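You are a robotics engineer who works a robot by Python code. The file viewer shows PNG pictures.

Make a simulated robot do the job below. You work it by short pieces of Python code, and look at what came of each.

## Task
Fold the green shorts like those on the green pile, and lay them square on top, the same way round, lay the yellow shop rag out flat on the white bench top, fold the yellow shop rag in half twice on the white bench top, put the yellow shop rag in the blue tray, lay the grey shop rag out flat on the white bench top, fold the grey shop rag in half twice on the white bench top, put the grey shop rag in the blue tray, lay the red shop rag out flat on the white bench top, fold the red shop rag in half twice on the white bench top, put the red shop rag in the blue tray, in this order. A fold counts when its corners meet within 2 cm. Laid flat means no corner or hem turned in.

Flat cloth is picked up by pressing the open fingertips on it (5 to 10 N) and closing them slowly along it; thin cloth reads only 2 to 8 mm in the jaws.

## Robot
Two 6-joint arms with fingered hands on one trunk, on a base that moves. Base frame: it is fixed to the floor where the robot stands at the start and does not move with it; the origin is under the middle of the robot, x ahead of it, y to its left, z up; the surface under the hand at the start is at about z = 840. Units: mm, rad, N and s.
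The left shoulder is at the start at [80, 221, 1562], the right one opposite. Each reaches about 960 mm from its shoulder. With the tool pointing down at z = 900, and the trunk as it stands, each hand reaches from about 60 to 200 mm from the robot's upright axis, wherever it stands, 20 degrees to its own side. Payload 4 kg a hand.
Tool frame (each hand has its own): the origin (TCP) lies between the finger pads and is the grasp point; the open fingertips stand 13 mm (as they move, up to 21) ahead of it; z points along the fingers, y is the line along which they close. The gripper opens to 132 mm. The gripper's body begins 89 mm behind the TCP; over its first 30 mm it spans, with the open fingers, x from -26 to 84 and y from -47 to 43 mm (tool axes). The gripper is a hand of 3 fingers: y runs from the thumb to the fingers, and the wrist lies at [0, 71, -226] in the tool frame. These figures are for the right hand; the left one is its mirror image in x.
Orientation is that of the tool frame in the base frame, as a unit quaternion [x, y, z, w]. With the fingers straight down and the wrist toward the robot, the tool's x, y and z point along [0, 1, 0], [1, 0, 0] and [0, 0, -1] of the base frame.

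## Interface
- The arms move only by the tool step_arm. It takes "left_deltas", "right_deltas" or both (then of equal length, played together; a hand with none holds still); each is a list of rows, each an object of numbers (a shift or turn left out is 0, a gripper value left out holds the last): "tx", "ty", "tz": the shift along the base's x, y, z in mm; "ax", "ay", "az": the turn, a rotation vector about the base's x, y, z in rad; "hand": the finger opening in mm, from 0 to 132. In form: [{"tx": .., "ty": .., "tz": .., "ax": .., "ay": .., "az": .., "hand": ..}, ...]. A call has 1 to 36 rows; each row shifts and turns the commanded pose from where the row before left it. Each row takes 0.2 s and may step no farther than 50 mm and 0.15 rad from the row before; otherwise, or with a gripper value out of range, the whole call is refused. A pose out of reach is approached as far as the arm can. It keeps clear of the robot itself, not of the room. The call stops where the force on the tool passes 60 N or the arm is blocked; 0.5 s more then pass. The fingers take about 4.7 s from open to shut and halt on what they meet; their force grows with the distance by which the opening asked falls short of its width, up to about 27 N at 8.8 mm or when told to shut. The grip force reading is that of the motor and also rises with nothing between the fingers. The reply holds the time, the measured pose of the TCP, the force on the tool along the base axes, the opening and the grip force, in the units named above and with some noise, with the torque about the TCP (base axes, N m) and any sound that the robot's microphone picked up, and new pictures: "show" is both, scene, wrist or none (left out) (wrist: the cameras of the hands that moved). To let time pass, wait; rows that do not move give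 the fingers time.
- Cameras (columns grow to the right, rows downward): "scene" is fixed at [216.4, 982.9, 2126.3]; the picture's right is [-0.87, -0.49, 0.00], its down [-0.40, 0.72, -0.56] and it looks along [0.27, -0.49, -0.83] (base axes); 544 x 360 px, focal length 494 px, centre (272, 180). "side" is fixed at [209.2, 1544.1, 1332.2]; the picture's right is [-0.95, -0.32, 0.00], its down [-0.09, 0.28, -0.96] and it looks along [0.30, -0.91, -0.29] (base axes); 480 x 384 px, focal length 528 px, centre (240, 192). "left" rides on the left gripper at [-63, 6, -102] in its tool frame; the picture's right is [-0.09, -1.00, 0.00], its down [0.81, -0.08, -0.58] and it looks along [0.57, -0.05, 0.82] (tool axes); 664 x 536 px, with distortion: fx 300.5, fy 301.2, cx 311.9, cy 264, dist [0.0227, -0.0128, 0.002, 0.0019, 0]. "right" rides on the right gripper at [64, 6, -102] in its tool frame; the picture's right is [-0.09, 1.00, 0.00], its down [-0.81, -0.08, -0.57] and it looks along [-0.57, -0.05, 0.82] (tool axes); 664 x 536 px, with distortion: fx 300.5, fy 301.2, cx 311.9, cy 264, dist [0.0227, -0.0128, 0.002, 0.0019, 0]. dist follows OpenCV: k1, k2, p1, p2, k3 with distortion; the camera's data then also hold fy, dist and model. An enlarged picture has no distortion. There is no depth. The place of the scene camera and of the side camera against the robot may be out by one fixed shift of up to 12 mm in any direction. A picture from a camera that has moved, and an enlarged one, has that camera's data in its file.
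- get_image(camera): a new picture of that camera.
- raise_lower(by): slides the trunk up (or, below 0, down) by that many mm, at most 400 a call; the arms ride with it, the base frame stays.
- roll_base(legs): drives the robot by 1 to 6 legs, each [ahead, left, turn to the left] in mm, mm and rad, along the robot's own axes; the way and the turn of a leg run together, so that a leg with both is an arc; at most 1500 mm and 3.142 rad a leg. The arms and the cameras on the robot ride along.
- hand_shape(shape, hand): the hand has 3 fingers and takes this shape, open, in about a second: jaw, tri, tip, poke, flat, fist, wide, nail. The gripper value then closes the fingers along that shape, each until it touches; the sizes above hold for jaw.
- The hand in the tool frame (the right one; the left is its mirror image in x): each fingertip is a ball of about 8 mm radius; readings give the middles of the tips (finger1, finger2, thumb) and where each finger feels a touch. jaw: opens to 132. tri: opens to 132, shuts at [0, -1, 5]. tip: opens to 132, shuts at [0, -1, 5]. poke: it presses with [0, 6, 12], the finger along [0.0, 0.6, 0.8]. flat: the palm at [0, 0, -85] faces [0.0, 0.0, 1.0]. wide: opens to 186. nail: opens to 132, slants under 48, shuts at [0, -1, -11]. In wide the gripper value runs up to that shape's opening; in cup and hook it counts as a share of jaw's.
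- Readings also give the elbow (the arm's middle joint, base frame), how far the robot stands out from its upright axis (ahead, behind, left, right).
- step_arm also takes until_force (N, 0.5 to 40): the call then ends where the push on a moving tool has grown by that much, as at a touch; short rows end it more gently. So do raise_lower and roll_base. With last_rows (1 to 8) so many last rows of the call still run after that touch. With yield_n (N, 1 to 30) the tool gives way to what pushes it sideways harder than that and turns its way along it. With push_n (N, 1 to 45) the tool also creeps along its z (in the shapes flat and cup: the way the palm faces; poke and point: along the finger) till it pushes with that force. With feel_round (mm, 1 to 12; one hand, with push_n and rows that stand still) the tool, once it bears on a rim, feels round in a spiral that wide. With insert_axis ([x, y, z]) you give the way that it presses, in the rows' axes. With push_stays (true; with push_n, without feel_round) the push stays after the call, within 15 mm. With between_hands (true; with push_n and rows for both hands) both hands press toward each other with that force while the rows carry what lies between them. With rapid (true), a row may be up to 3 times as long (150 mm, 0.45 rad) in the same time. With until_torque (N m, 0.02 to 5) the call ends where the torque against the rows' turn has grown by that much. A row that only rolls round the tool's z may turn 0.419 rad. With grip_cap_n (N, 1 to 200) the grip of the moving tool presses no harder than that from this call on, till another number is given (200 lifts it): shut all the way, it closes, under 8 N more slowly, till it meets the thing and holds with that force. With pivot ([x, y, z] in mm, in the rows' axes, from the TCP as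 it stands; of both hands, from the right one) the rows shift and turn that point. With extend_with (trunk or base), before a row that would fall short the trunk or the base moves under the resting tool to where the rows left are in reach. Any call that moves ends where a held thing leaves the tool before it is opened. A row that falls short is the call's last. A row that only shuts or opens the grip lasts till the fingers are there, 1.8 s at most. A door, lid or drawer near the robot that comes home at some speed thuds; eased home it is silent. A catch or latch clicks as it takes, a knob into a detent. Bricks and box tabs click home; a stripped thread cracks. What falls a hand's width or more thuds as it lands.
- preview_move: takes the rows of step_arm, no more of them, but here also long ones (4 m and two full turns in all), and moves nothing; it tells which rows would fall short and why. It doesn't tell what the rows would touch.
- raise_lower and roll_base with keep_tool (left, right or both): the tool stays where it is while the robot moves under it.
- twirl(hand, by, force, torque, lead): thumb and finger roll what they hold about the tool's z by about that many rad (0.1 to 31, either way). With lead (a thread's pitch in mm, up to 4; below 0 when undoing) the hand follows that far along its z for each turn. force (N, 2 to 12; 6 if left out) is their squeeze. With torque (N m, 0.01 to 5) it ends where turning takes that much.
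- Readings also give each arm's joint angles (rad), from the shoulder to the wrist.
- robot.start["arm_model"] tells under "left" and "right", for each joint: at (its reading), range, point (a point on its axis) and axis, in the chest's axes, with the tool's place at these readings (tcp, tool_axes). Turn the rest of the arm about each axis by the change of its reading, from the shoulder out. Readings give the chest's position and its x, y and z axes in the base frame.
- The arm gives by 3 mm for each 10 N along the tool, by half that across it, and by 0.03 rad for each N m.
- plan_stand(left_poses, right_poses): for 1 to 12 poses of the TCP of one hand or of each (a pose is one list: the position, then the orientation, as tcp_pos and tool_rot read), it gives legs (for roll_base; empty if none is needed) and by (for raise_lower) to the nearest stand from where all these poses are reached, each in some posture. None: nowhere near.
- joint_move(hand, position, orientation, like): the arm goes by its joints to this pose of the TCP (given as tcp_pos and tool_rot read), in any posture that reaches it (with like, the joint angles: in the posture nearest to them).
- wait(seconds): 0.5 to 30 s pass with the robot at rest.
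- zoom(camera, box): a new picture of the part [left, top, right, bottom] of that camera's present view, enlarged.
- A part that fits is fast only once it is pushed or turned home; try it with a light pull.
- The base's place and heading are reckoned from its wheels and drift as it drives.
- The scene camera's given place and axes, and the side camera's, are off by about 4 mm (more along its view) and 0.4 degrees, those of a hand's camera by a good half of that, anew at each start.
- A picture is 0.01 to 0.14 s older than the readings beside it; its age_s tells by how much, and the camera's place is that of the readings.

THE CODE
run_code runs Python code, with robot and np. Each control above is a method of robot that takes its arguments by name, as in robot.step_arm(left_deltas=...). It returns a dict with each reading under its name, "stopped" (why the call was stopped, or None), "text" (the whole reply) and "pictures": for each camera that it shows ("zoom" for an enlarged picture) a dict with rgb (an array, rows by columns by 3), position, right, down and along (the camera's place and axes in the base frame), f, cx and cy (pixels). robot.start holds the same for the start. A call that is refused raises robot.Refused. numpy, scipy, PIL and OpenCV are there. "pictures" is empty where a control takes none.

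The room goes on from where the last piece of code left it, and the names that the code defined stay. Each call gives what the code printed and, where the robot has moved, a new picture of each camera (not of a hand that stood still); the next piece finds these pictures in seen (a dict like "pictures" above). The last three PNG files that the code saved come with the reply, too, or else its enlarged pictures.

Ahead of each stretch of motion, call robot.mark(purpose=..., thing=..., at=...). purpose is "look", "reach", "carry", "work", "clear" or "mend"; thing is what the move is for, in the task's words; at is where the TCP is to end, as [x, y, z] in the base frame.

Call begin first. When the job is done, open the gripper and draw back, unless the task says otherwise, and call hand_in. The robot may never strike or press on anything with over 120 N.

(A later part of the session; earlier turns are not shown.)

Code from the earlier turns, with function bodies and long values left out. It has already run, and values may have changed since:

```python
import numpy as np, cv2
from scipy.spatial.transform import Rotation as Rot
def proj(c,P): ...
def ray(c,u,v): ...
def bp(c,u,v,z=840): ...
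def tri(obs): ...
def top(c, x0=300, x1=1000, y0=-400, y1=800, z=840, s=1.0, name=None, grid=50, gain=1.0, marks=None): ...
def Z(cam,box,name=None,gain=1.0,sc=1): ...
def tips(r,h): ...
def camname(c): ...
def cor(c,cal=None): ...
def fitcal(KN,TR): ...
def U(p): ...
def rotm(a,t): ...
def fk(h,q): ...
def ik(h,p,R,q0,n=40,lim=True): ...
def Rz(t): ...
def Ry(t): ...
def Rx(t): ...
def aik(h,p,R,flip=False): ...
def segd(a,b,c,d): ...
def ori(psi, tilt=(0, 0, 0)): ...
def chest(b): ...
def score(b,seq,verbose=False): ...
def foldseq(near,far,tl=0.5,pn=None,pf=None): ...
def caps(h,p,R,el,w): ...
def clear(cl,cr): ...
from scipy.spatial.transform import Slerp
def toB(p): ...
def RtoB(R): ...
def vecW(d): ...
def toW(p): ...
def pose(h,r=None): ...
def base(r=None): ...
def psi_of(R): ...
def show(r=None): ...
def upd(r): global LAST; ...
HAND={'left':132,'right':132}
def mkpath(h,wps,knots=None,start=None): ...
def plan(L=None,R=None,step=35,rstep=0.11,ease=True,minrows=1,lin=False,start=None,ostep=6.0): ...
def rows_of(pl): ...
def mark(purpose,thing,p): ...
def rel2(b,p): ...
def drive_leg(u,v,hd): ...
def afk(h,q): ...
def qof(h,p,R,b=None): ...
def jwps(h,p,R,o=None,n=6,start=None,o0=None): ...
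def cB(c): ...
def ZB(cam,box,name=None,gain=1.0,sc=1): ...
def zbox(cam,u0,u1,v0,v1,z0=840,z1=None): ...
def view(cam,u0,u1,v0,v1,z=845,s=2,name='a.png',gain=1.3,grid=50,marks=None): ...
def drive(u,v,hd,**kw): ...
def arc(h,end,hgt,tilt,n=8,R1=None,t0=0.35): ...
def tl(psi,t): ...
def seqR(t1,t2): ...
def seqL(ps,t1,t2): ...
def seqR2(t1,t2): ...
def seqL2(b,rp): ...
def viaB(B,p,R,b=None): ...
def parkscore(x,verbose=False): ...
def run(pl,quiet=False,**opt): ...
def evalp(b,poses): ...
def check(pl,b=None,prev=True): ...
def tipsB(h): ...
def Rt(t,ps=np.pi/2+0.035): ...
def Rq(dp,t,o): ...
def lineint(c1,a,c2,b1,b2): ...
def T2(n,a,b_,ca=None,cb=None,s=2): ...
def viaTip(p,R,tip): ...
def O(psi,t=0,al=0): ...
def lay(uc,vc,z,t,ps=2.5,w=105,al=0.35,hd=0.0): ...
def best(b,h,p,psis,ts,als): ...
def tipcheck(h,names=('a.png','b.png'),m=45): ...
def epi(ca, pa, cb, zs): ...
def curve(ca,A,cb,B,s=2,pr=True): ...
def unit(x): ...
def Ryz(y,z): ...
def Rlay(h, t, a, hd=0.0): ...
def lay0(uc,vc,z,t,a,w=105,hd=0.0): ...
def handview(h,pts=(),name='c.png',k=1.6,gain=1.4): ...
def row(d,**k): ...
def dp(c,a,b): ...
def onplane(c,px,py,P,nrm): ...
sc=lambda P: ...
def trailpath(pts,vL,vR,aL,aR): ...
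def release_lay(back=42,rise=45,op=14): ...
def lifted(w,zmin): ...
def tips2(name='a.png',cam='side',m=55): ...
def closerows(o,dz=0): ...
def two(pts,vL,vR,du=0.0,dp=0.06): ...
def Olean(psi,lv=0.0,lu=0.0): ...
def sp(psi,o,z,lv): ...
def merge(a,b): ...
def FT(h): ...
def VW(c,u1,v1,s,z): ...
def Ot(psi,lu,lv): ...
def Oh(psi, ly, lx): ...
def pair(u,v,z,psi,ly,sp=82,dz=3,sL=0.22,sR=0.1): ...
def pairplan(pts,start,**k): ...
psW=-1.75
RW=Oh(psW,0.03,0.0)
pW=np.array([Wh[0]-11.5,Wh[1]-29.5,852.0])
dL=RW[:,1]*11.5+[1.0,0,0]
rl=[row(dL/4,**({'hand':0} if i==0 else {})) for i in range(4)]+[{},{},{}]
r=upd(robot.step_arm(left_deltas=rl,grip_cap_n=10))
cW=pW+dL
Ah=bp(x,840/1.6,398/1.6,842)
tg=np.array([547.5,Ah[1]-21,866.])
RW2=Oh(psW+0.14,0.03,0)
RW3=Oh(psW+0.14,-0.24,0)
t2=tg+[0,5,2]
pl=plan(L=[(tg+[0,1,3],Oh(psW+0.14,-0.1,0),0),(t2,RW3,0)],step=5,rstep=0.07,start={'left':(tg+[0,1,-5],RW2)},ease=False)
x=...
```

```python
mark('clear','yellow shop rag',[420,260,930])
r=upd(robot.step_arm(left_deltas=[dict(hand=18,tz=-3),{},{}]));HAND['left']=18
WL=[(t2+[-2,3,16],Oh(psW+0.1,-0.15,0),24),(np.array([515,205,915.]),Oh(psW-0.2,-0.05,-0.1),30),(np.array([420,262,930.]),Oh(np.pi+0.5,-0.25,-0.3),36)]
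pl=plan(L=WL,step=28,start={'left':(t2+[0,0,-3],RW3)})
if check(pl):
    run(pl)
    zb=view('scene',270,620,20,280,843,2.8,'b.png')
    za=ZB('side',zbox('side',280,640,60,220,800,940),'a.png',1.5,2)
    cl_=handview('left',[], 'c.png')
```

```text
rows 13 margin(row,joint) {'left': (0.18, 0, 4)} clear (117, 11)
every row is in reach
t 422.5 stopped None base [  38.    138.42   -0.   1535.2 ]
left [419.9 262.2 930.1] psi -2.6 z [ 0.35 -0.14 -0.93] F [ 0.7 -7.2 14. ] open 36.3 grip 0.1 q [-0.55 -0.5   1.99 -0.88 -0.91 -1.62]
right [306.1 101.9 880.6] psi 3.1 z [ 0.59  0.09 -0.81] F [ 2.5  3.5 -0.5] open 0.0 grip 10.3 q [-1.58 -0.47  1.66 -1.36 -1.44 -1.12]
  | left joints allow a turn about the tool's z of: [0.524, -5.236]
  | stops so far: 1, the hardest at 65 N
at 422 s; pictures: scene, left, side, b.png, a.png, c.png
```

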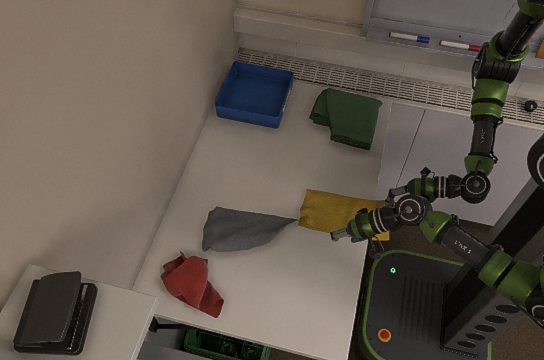

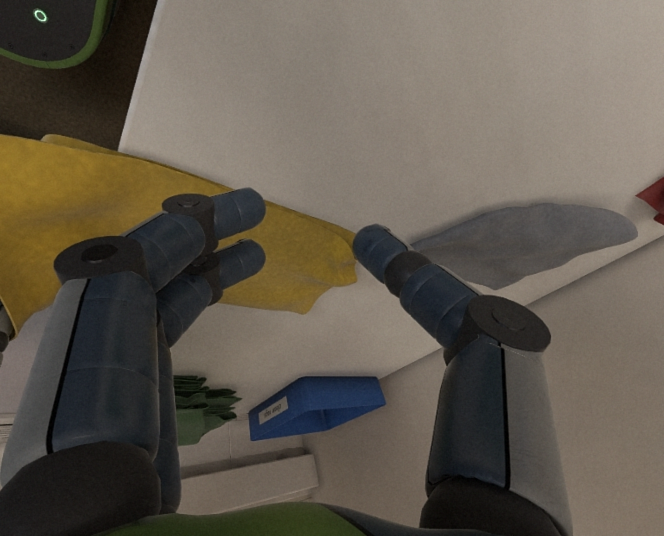

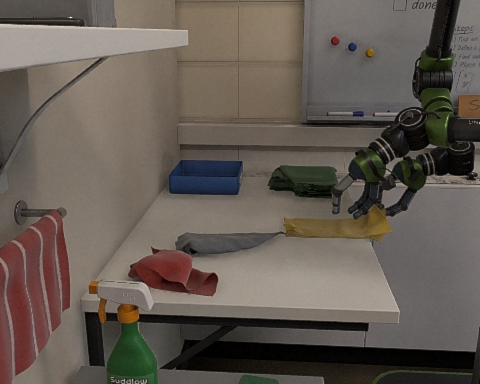

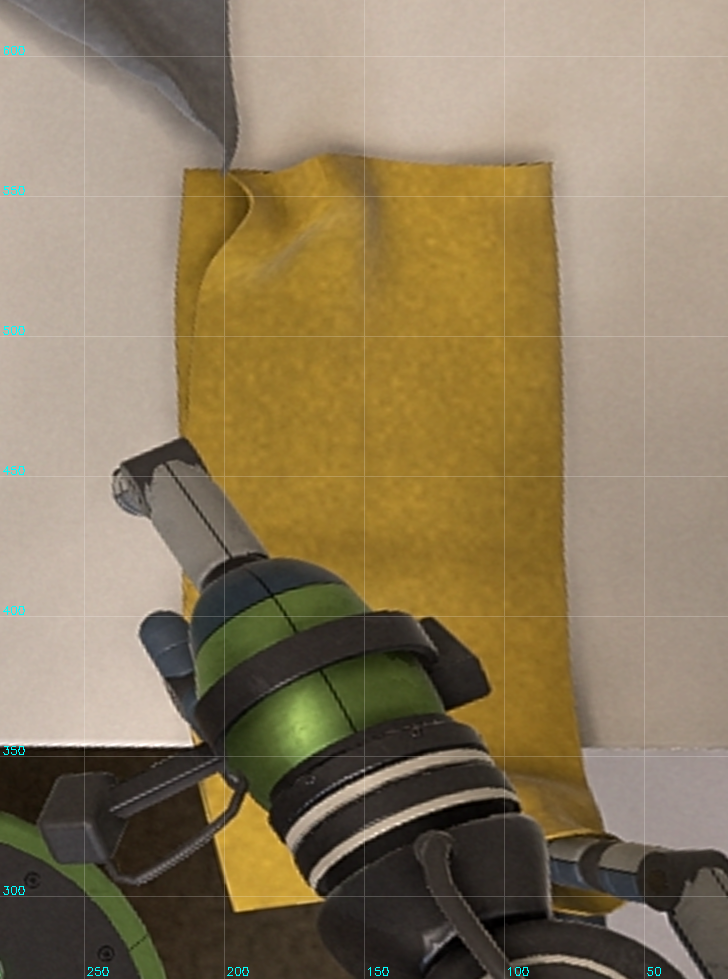

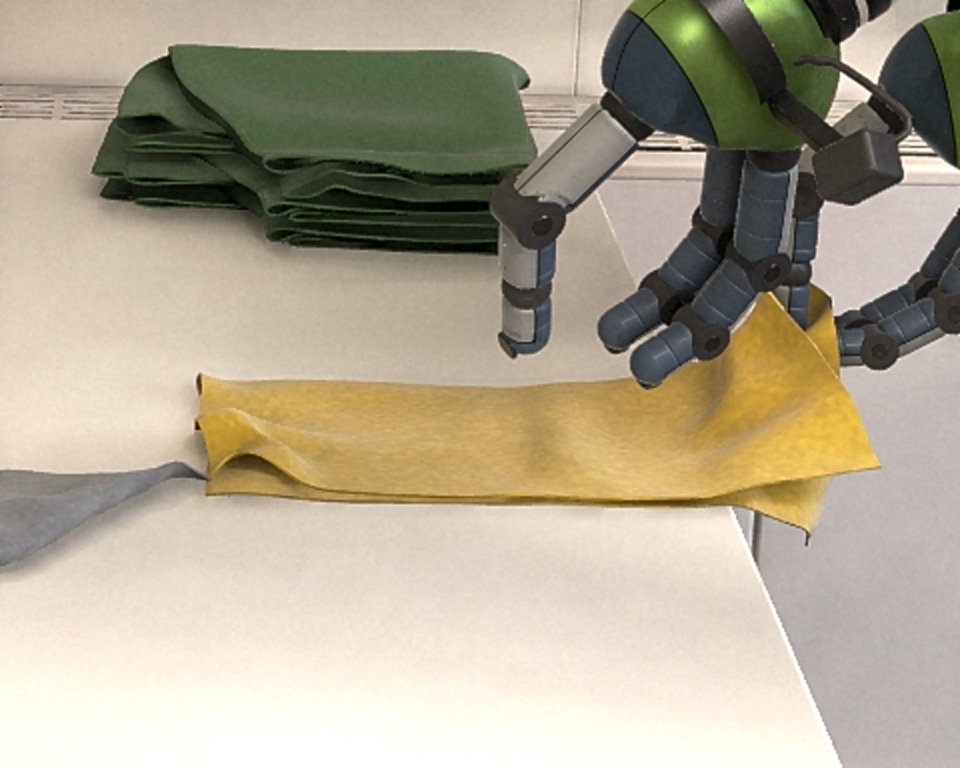

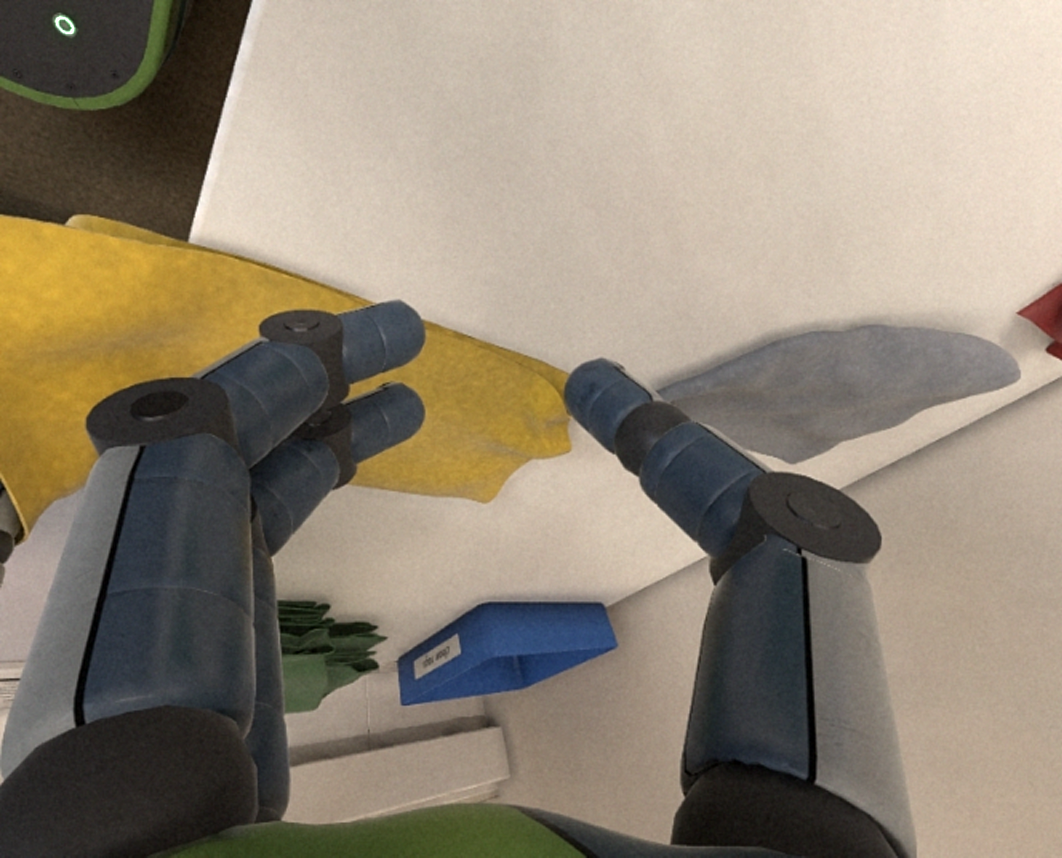

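```python
za=ZB('side',zbox('side',275,400,150,220,800,900),'a.png',1.5,2)
zb=ZB('scene',zbox('scene',275,400,150,230,810,860),'b.png',1.5,2)
for under in('fingers','thumb'):
  for t in(0.9,1.1,1.3):
    out=[]
    for al in(0,-0.3,-0.6,-0.9,-1.2,-1.57):
        z=np.array([np.sin(t)*np.cos(al),np.sin(t)*np.sin(al),-np.cos(t)]);y=np.array([np.cos(t)*np.cos(al),np.cos(t)*np.sin(al),np.sin(t)])*(1 if under=='thumb' else -1)
        o,cl=evalp(base(),{'left':(np.array([322,192,845.]),Ryz(y,z)),'right':pose('right')})
        out.append((al,round(float(o['left'][1]),2),round(cl)))
    print(under,t,out)
```

```text
fingers 0.9 [(0, 0.23, 23), (-0.3, 0.28, 45), (-0.6, 0.24, 48), (-0.9, 0.15, 49), (-1.2, 0.14, 51), (-1.57, 0.22, 52)]
fingers 1.1 [(0, 0.16, 38), (-0.3, 0.16, 46), (-0.6, 0.25, 49), (-0.9, 0.13, 51), (-1.2, 0.26, 52), (-1.57, 0.06, 53)]
fingers 1.3 [(0, -0.02, 42), (-0.3, 0.11, 47), (-0.6, 0.22, 50), (-0.9, 0.19, 52), (-1.2, 0.04, 54), (-1.57, -0.12, 55)]
thumb 0.9 [(0, 0.69, -9), (-0.3, 0.62, 19), (-0.6, 0.58, 45), (-0.9, 0.59, 49), (-1.2, 0.49, 51), (-1.57, 0.42, 52)]
thumb 1.1 [(0, 0.54, 5), (-0.3, 0.6, 34), (-0.6, 0.54, 49), (-0.9, 0.56, 51), (-1.2, 0.3, 52), (-1.57, 0.34, 53)]
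thumb 1.3 [(0, 0.36, 14), (-0.3, 0.48, 47), (-0.6, 0.54, 50), (-0.9, 0.39, 52), (-1.2, 0.14, 54), (-1.57, 0.37, 55)]
at 422 s; pictures: a.png, b.png
```

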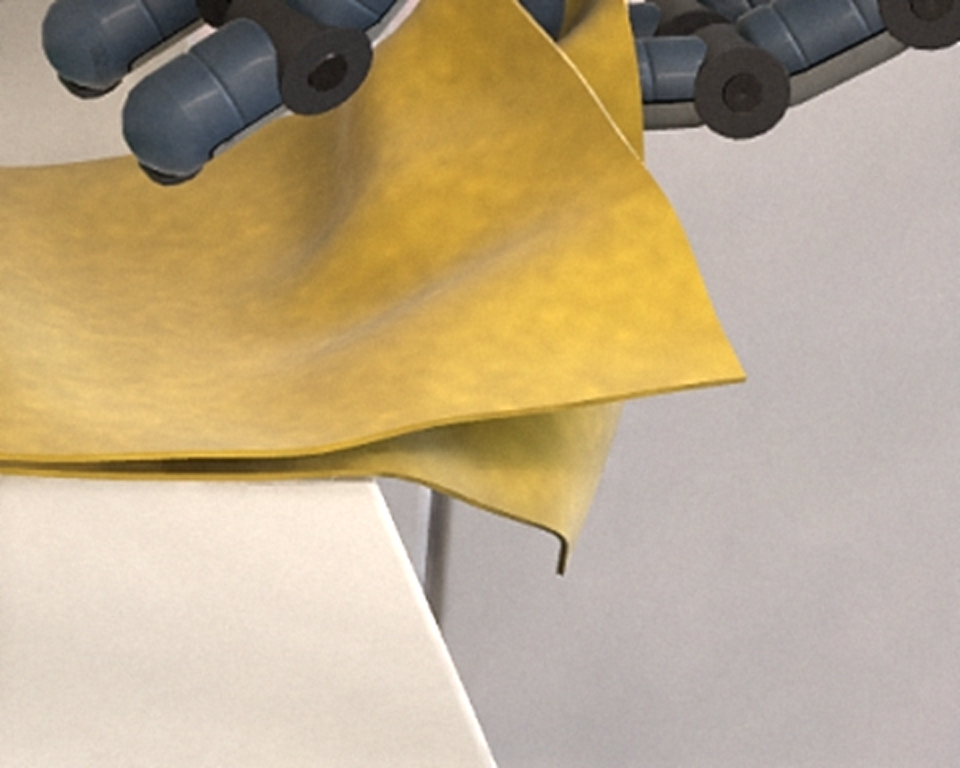

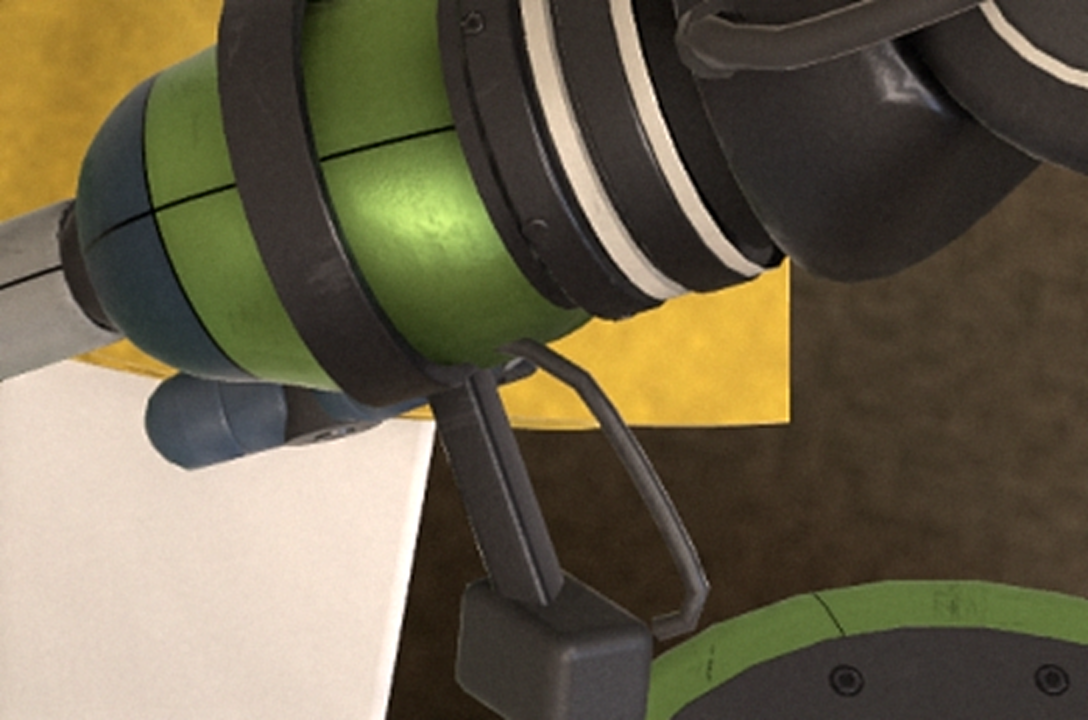

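```python
Th_=T2('Th',(746,378),(789,422))
def Runder(t,al):
    z=np.array([np.sin(t)*np.cos(al),np.sin(t)*np.sin(al),-np.cos(t)]);y=-np.array([np.cos(t)*np.cos(al),np.cos(t)*np.sin(al),np.sin(t)]);return Ryz(y,z)
RU=Runder(1.2,-0.45);tU=np.array([315,186,841.])
P0=tU-52*RU[:,2]+[0,8,-8]
Rn=pose('left')[1];sl=Slerp([0,1],Rot.from_matrix([Rn,RU]))
WL=[(np.array([360,290,912.]),sl(0.35).as_matrix(),44),(np.array([290,275,878.]),sl(0.8).as_matrix(),56),(P0,RU,62)]
pl=plan(L=WL,step=25)
print(P0,[np.round(qof('left',w[0],w[1]),2) for w in WL])
ok=check(pl)
```

```text
Th [297. 205. 859.] [0.2, 0.2]
[271.3589015  215.0810537  851.84260323] [array([-0.71, -0.73,  1.85, -1.71, -0.73, -0.87]), array([-2.92, -0.58,  1.35, -0.75, -2.39, -0.38]), array([-2.49, -0.36,  0.96, -1.36, -2.11, -0.62])]
rows 14 margin(row,joint) {'left': (-1.05, 11, 0)} clear (72, 14)
left hand would fall short: row 8, 9, 10, 11, 12 (row 8: joint 1 at its end (1 is at the shoulder); short by 6.0 mm and 0.035 rad; the last pose is in reach with the trunk moved by 50.0 mm; with extend_with the robot looks for a place from which the rows are in reach)
at 422 s; pictures: scene, side
```

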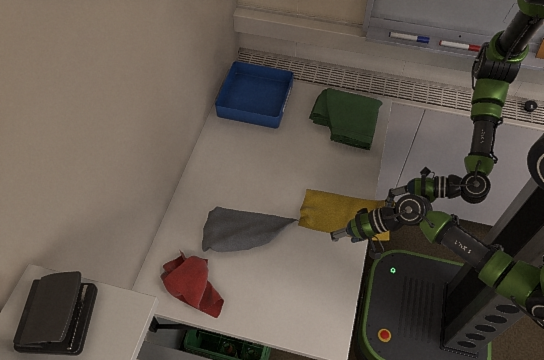

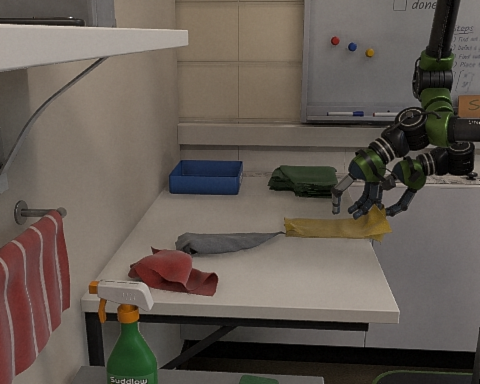

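```python
b2=base().copy();b2[0]-=110
stL=(pose('left')[0]+[-110,0,0],pose('left')[1])
WL=[(np.array([290,268,895.]),sl(0.5).as_matrix(),50),(P0+[-3,14,8],sl(0.92).as_matrix(),60),(P0,RU,62)]
pl=plan(L=WL+[(tU,RU,62)],step=25,start={'left':stL})
print([np.round(qof('left',w[0],w[1],b2),2) for w in WL],np.round(qof('right',*pose('right'),b2),2))
check(pl,b=b2,prev=False)
Rland=Rot.from_rotvec([0,1.25,0]).as_matrix()@RU
print(np.round(Rland,2))
for u,z in[(420,960),(535,862)]:
    print(evalp(b2,{'left':(np.array([u,190,z],float),Rland),'right':(np.array([u,108,z],float),Oh(np.pi,0.08,0.1))}))
```

```text
[array([-0.59, -0.61,  1.66, -2.16, -0.65, -0.55]), array([-0.65, -0.44,  1.11, -2.86, -1.18, -0.13]), array([-0.62, -0.36,  0.96, -2.97, -1.31, -0.1 ])] [-0.97 -0.39  1.61 -1.54 -0.89 -1.22]
rows 16 margin(row,joint) {'left': (-0.12, 16, 3)} clear (44, 16)
[[-0.14 -0.99 -0.08]
 [-0.9   0.16 -0.41]
 [ 0.41  0.02 -0.91]]
({'left': (array([-0.1764978 , -0.03196434,  1.72937038,  0.37058087, -0.99655206,
       -3.051071  ]), np.float64(-0.04910100020977204), np.float64(1159.8862959308185)), 'right': (array([-0.4330464 ,  0.05342937,  1.70081468, -0.18787767, -1.15700864,
       -2.6509465 ]), np.float64(0.35102350332550003), np.float64(1163.180110132363))}, 31.05509691754756)
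({'left': (array([-0.13461627,  0.35117406,  0.94328529,  0.57450545, -0.65377561,
        2.93247602]), np.float64(0.06949398324183198), np.float64(1197.328061423119)), 'right': (array([-0.33829961,  0.4084967 ,  0.92691375, -0.17722736, -0.72810485,
       -2.67283678]), np.float64(0.32913321522522887), np.float64(1206.9830122390822))}, 31.05509691754756)
at 422 s; pictures: none, as the robot has not moved
```

```python
for db in(60,90,120,160):
  b2=base().copy();b2[0]-=db
  for t in(0.95,1.05,1.15):
    out=[]
    for al in(-0.1,-0.2,-0.3):
        RU=Runder(t,al);m=[]
        for p in(tU,tU-50*RU[:,2]+[0,8,-8]):
            o,cl=evalp(b2,{'left':(p,RU),'right':pose('right')});m.append(round(float(o['left'][1]),2))
        out.append((al,m,round(cl)))
    print(db,t,out)
  print('  land',[round(float(evalp(b2,{'left':(np.array([u,190,z],float),Oh(np.pi+0.05,ly,-0.22))})[0]['left'][1]),2) for u,z,ly in[(420,960,-0.3),(490,915,0),(535,862,0.1),(535,862,0.3)]])
```

```text
60 0.95 [(-0.1, [0.55, 0.29], 41), (-0.2, [0.62, 0.32], 54), (-0.3, [0.69, 0.4], 58)]
60 1.05 [(-0.1, [0.51, 0.22], 51), (-0.2, [0.58, 0.24], 56), (-0.3, [0.64, 0.3], 61)]
60 1.15 [(-0.1, [0.37, 0.18], 55), (-0.2, [0.41, 0.18], 59), (-0.3, [0.45, 0.23], 64)]
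  land [0.62, 0.35, 0.27, 0.19]
90 0.95 [(-0.1, [0.73, 0.5], 41), (-0.2, [0.71, 0.58], 54), (-0.3, [0.5, 0.66], 58)]
90 1.05 [(-0.1, [0.57, 0.44], 51), (-0.2, [0.62, 0.51], 56), (-0.3, [0.45, 0.65], 61)]
90 1.15 [(-0.1, [0.35, 0.35], 55), (-0.2, [0.39, 0.44], 59), (-0.3, [0.4, 0.56], 64)]
  land [0.65, 0.32, 0.25, 0.17]
120 0.95 [(-0.1, [0.75, 0.7], 41), (-0.2, [0.57, 0.73], 54), (-0.3, [0.34, 0.48], 58)]
120 1.05 [(-0.1, [0.54, 0.63], 51), (-0.2, [0.5, 0.68], 56), (-0.3, [0.28, 0.43], 61)]
120 1.15 [(-0.1, [0.32, 0.48], 55), (-0.2, [0.36, 0.56], 59), (-0.3, [0.23, 0.4], 64)]
  land [0.59, 0.3, 0.23, 0.14]
160 0.95 [(-0.1, [0.61, 0.75], 41), (-0.2, [0.41, 0.54], 54), (-0.3, [0.16, 0.24], 58)]
160 1.05 [(-0.1, [0.47, 0.67], 51), (-0.2, [0.34, 0.47], 56), (-0.3, [0.11, 0.18], 61)]
160 1.15 [(-0.1, [0.25, 0.47], 55), (-0.2, [0.28, 0.41], 59), (-0.3, [0.07, 0.15], 64)]
  land [0.52, 0.27, 0.15, -0.17]
at 422 s; pictures: none, as the robot has not moved
```

```python
mark('reach','yellow shop rag',tU)
b=base();r=drive(b[0]-80,b[1],0,keep_tool='right')
RU=Runder(1.1,-0.22);P0=tU-48*RU[:,2]+[0,10,-12]
Rn=pose('left')[1];sl=Slerp([0,1],Rot.from_matrix([Rn,RU]))
WL=[(np.array([292,272,900.]),sl(0.5).as_matrix(),48),(P0+[-4,26,8],sl(0.92).as_matrix(),58),(P0,RU,62)]
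pl=plan(L=WL,step=22);print(P0)
if check(pl):
    run(pl)
    cl_=handview('left',[Th_], 'c.png')
    za=ZB('side',zbox('side',245,400,150,220,780,900),'a.png',1.5,2)
    print(tipsB('left'))
```

```text
t 424.6 stopped None base [ -45.16  138.65   -0.   1535.2 ]
left [337.1 262.6 930.4] psi -2.6 z [ 0.35 -0.14 -0.93] F [ 0.7 -7.4 14.6] open 36.3 grip 0.0 q [-0.55 -0.5   1.99 -0.88 -0.91 -1.62]
right [302.6 102.2 880.5] psi 3.1 z [ 0.59  0.09 -0.81] F [ 2.1  3.8 -0.7] open 0.0 grip 9.8 q [-1.13 -0.43  1.64 -1.5  -1.03 -1.19]
  | stops so far: 1, the hardest at 65 N
[273.2531045  205.33541662 850.77261383]
rows 12 margin(row,joint) {'left': (0.45, 10, 0)} clear (60, 12)
every row is in reach
t 427.5 stopped None base [ -43.86  138.52   -0.   1535.2 ]
left [273.6 205.4 850.4] psi 2.92 z [ 0.87 -0.19 -0.46] F [-0.5 -7.  14. ] open 61.4 grip 0.0 q [-1.48 -0.35  1.08 -1.96 -1.54 -0.69]
right [303.3 102.2 880.4] psi 3.1 z [ 0.59  0.09 -0.81] F [ 2.4  3.3 -1. ] open 0.0 grip 10.1 q [-1.13 -0.43  1.63 -1.5  -1.04 -1.19]
  | left joints allow a turn about the tool's z of: [0.873, -4.014]
  | stops so far: 1, the hardest at 65 N
[[263.10200658 220.49741538 814.57244236]
 [258.15687445 196.91048004 814.23755536]
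 [294.54693792 200.89048232 884.38142795]]
at 427 s; pictures: scene, left, side, c.png, a.png
```

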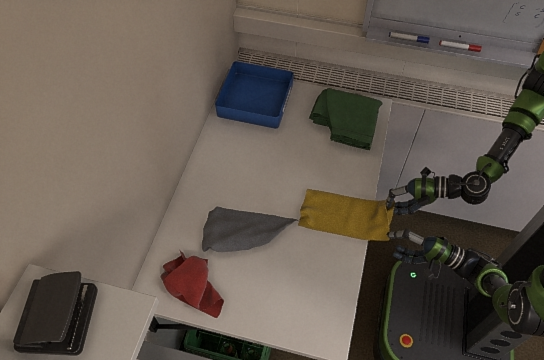

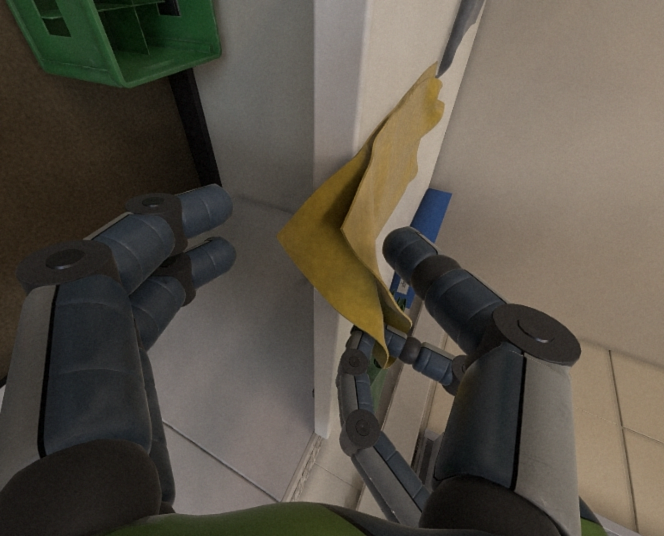

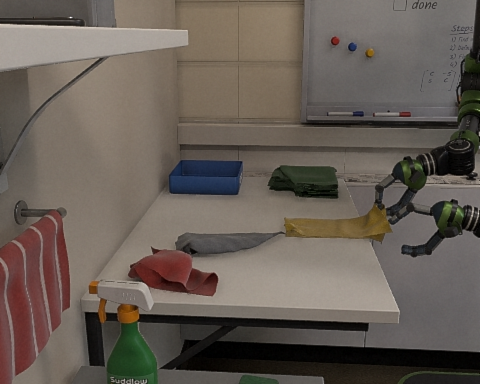

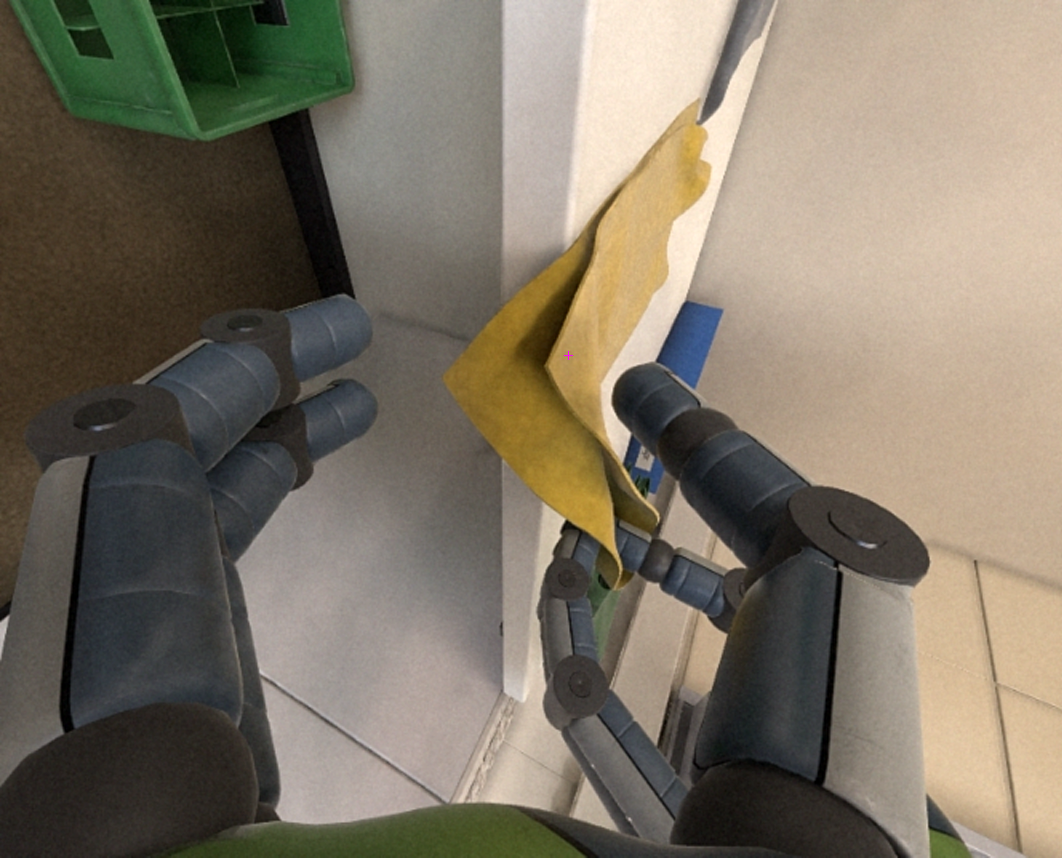

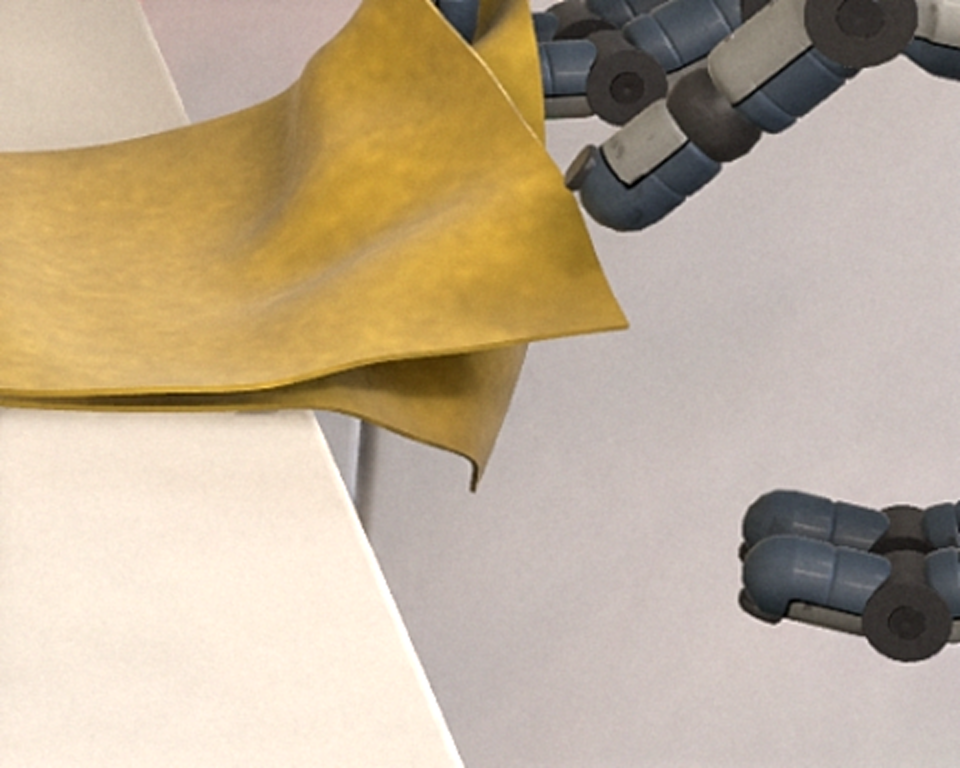

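```python
tp=tipsB('left');print([np.round(proj(za,t)*2) for t in tp])
print('T',tri([(cl_,444/1.6,378/1.6),(za,475/2,490/2)]),'Th',tri([(cl_,547/1.6,368/1.6),(za,627/2,326/2)]))
print('Tcrease',tri([(cl_,497/1.6,312/1.6),(za,470/2,457/2)]))
tips2()
```

```text
[array([806., 583.]), array([804., 536.]), array([646., 192.])]
T (array([312.6, 163.3, 806.2]), [1.7, 1.7]) Th (array([295.2, 199.2, 855.2]), [1.6, 1.6])
Tcrease (array([320.9, 194.3, 825.8]), [1.6, 1.6])
[[263.1 220.5 814.6]
 [258.2 196.9 814.2]
 [294.5 200.9 884.4]
 [302.6  91.2 871.5]
 [300.3 115.3 873. ]
 [314.3 102.1 882.2]] 5.076857142857143 px/mm
at 427 s; pictures: a.png
```

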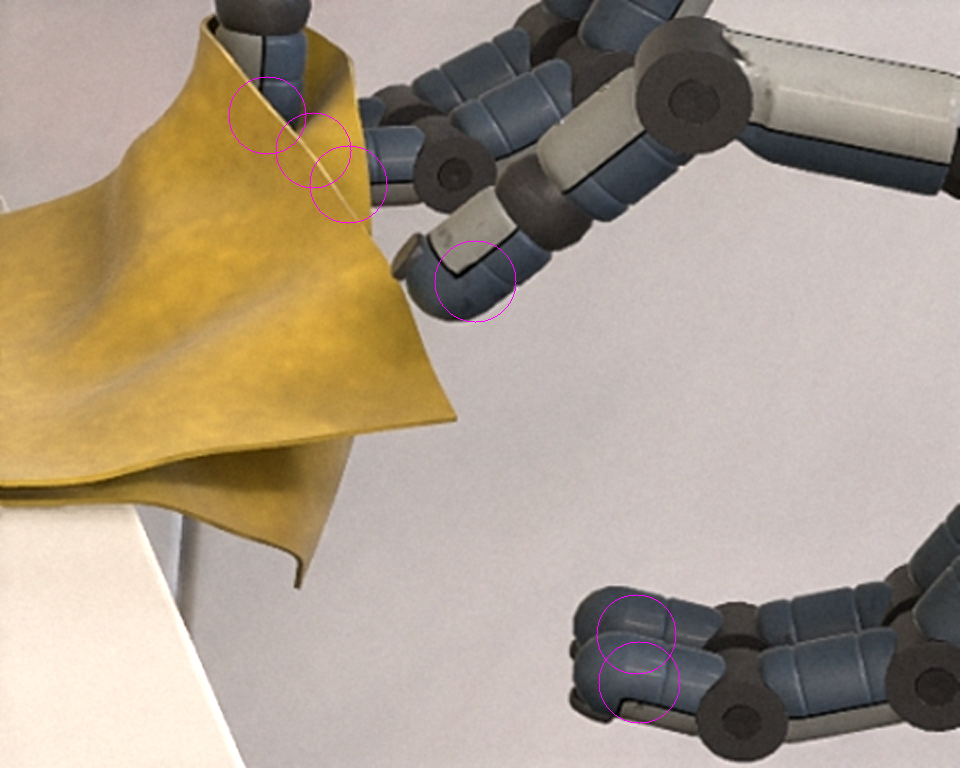

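```python
cr=ZB('right',[200,170,480,396],'a.png',1.9,2)
cl2=ZB('left',[240,130,480,380],'b.png',1.7,2)
print(cr['position'],cl2['position'])
```

```text
[240.80336604  30.07908497 953.7       ] [195.07181485 287.80008765 891.2       ]
at 427 s; pictures: a.png, b.png
```

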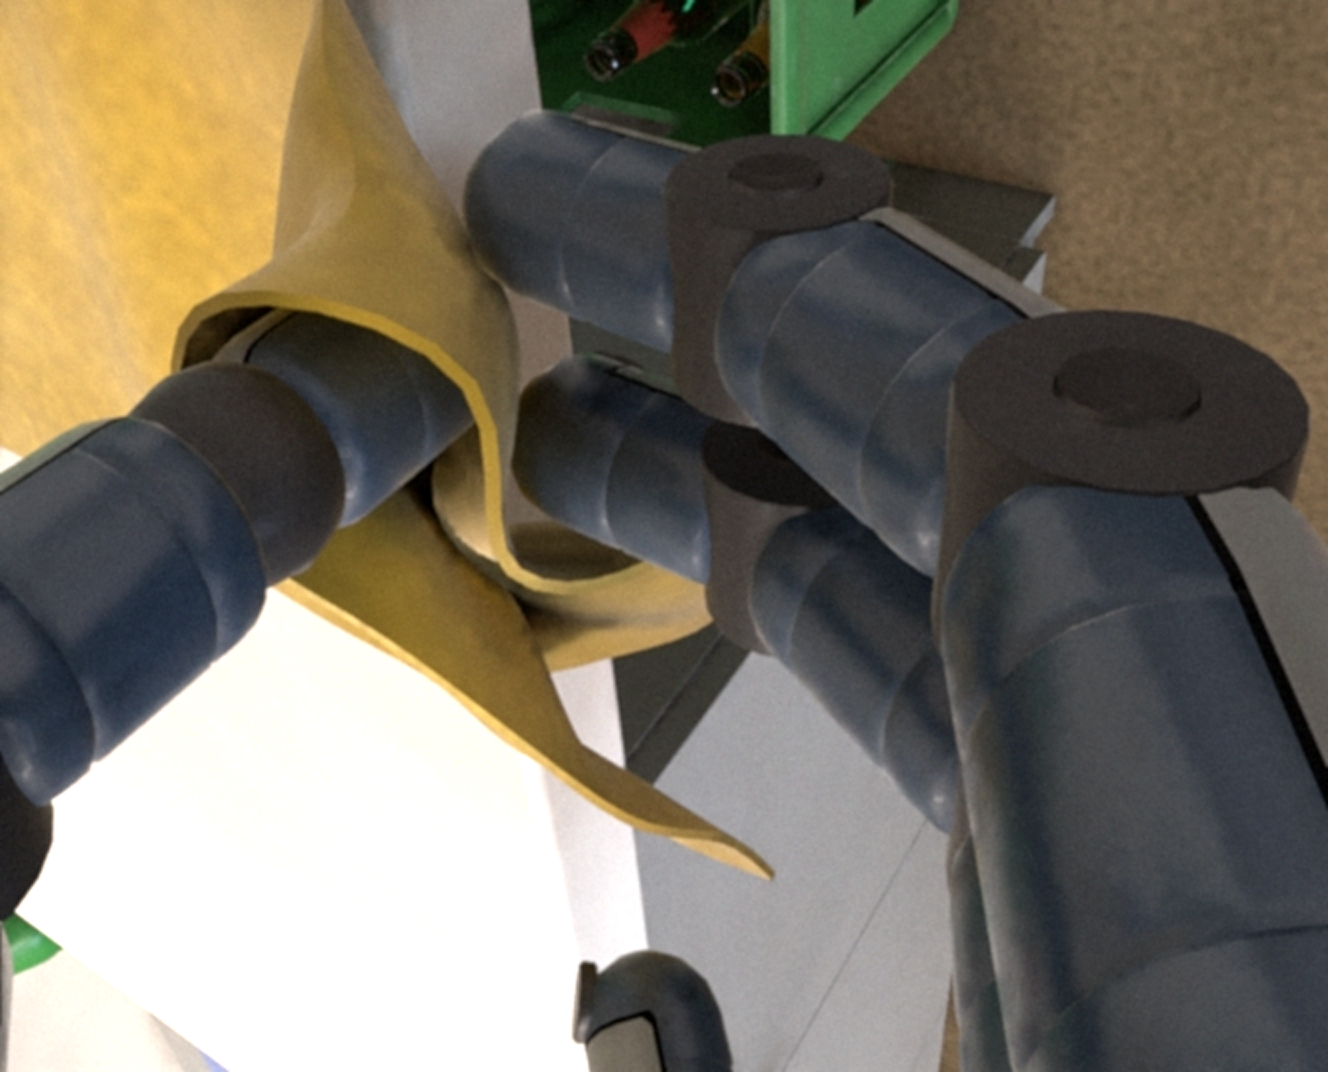

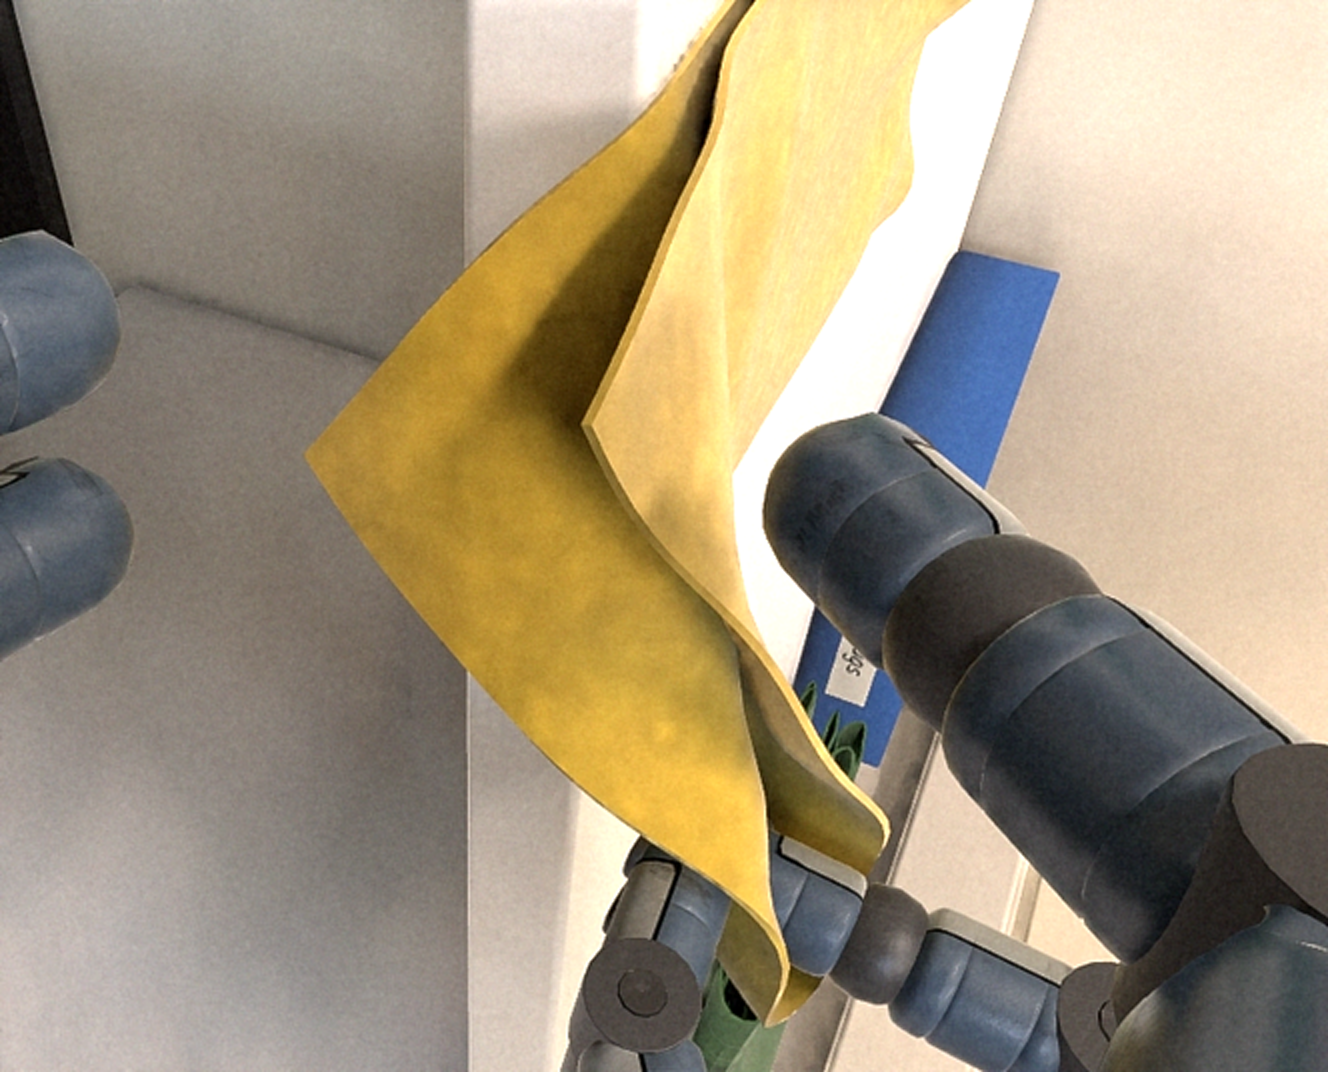

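```python
DRIFT=np.array([-4.5,0,0])
def arm(c):
    d=dict(c);d['position']=c['position']+DRIFT;return d
zs=arm(za)
print('T',tri([(cl2,305/2,455/2),(zs,475/2,490/2)]),'Th',tri([(cl2,586/2,425/2),(zs,627/2,326/2)]),tri([(cl2,586/2,425/2),(cr,773/2,878/2)]))
print('end edge T');_=curve(zs,np.array([(486,462),(497,432),(508,400),(519,368),(526,346)])/2,cl2,np.array([(305,455),(350,520),(400,590),(467,668),(560,770),(640,832),(765,905),(783,960)])/2)
print('free edge T');_=curve(zs,np.array([(320,409),(360,414),(400,430),(440,445),(470,457),(474,475)])/2,cl2,np.array([(720,10),(650,105),(560,185),(467,268),(385,358),(305,455)])/2)
print('end edge Th');_=curve(zs,np.array([(610,290),(590,230),(560,170),(520,110),(480,55)])/2,cl2,np.array([(586,425),(610,485),(660,550),(735,630),(800,715),(885,820)])/2)
print('free edge Th');_=curve(zs,np.array([(580,333),(500,346),(400,360),(330,375),(270,387)])/2,cl2,np.array([(586,425),(620,350),(660,255),(712,130),(727,45),(750,5)])/2)
```

```text
T (array([308.9, 167. , 807.9]), [1.6, 1.6]) Th (array([291.6, 202.9, 856.5]), [1.8, 1.8]) (array([294.8, 201.9, 855.4]), [1.8, 1.8])
end edge T
[243.0, 231.0] []
[248.5, 216.0] []
[254.0, 200.0] []
[259.5, 184.0] []
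[263.0, 173.0] []
free edge T
[160.0, 204.5] []
[180.0, 207.0] []
[200.0, 215.0] []
[220.0, 222.5] []
[235.0, 228.5] []
[237.0, 237.5] []
end edge Th
[305.0, 145.0] []
[295.0, 115.0] []
[280.0, 85.0] []
[260.0, 55.0] []
[240.0, 27.5] []
free edge Th
[290.0, 166.5] []
[250.0, 173.0] []
[200.0, 180.0] []
[165.0, 187.5] []
[135.0, 193.5] []
at 427 s; pictures: none, as the robot has not moved
```

```python
def curve2(ca,A,cb,B,n=40):
    B=np.array(B,float);BB=np.concatenate([np.linspace(B[i],B[i+1],n,endpoint=False) for i in range(len(B)-1)]+[B[-1:]])
    out=[]
    for a in A:
        res=[tri([(ca,*a),(cb,*b_)]) for b_ in BB];e=np.array([r_[1][0] for r_ in res])
        i=int(np.argmin(e));out.append(res[i][0]);print('  ',np.round(res[i][0],1),e[i])
    return np.array(out)
zs['position']=za['position']+DRIFT+[0,0,-2.0]
print('T',tri([(cl2,305/2,455/2),(zs,475/2,490/2)]),'Th',tri([(cl2,586/2,425/2),(zs,627/2,326/2)]))
print('end edge T');eT=curve2(zs,np.array([(486,462),(497,432),(508,400),(519,368),(526,346)])/2,cl2,np.array([(305,455),(350,520),(400,590),(467,668),(560,770),(640,832),(765,905),(783,960)])/2)
print('free edge T');fT=curve2(zs,np.array([(320,409),(360,414),(400,430),(440,445),(470,457),(474,475)])/2,cl2,np.array([(720,10),(650,105),(560,185),(467,268),(385,358),(305,455)])/2)
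print('end edge Th');_=curve2(zs,np.array([(610,290),(590,230),(560,170),(520,110),(480,55)])/2,cl2,np.array([(586,425),(610,485),(660,550),(735,630),(800,715),(885,820)])/2)
print('free edge Th');_=curve2(zs,np.array([(580,333),(500,346),(400,360),(330,375),(270,387)])/2,cl2,np.array([(586,425),(620,350),(660,255),(712,130),(727,45),(750,5)])/2)
```

```text
T (array([309.2, 166.9, 806.8]), [0.7, 0.7]) Th (array([291.7, 203. , 855.5]), [0.8, 0.8])
end edge T
   [307.  163.1 811.9] 0.0
   [304.7 160.3 817.1] 0.1
   [302.5 157.2 822.6] 0.1
   [300.3 154.4 828.3] 0.1
   [299.  152.6 832.3] 0.0
free edge T
   [350.4 219.1 844.3] 0.0
   [341.7 212.2 840.8] 0.0
   [332.9 206.8 835.6] 0.0
   [324.3 202.2 830.9] 0.0
   [317.6 198.  827. ] 0.0
   [314.  186.  818.4] 0.0
end edge Th
   [293.1 192.7 859.6] 0.0
   [295.5 182.1 867.6] 0.0
   [299.4 170.  875.3] 0.0
   [304.8 155.7 882.2] 0.1
   [310.5 141.9 888.6] 0.1
free edge Th
   [298.9 196.9 852.2] 0.2
   [314.5 201.1 850.9] 0.0
   [333.6 204.9 849. ] 0.0
   [347.5 210.6 847.8] 0.0
   [358.3 210.1 844.8] 0.0
at 427 s; pictures: none, as the robot has not moved
```

```python
def tcp_f(f,R,o): return np.array(f,float)-R[:,1]*(o/2+8.5)-R[:,2]*5
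F=[(290,196,796),(333,182,791),(321,182,802),(314,183,820),(314,184,838)]
WL=[(tcp_f(f,RU,70),RU,70) for f in F]
print([np.round(w[0]) for w in WL])
pl1=plan(L=WL[:2],step=14,start={'left':(P0,RU)});pl2=plan(L=WL[2:],step=7,start={'left':WL[1][:2]})
if check(pl1) and check(pl2,prev=False) is None:
    run(pl1,quiet=True)
    za=ZB('side',zbox('side',245,400,150,220,780,900),'a.png',1.5,2)
    run(pl2)
    za=ZB('side',zbox('side',245,400,150,220,780,900),'b.png',1.5,2)
    cl_=handview('left',[], 'c.png')
```

```text
[array([305., 193., 837.]), array([348., 179., 832.]), array([336., 179., 843.]), array([329., 180., 861.]), array([329., 181., 879.])]
rows 8 margin(row,joint) {'left': (0.38, 8, 3)} clear (38, 8)
every row is in reach
rows 10 margin(row,joint) {'left': (0.38, 0, 3)} clear (28, 8)
t 432.2 stopped None base [ -43.83  138.62   -0.   1535.2 ]
left [329.8 181.1 879.1] psi 2.92 z [ 0.87 -0.19 -0.46] F [-0.3 -6.9 14.4] open 69.0 grip 0.1 q [-1.09 -0.35  1.21 -2.22 -1.24 -0.67]
right [303.2 102.2 880.3] psi 3.1 z [ 0.59  0.09 -0.81] F [ 2.4  3.5 -0.9] open 0.0 grip 9.4 q [-1.13 -0.43  1.63 -1.5  -1.04 -1.19]
  | left joints allow a turn about the tool's z of: [0.524, -1.396]
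  | stops so far: 1, the hardest at 65 N
at 432 s; pictures: scene, left, side, a.png, b.png, c.png
```

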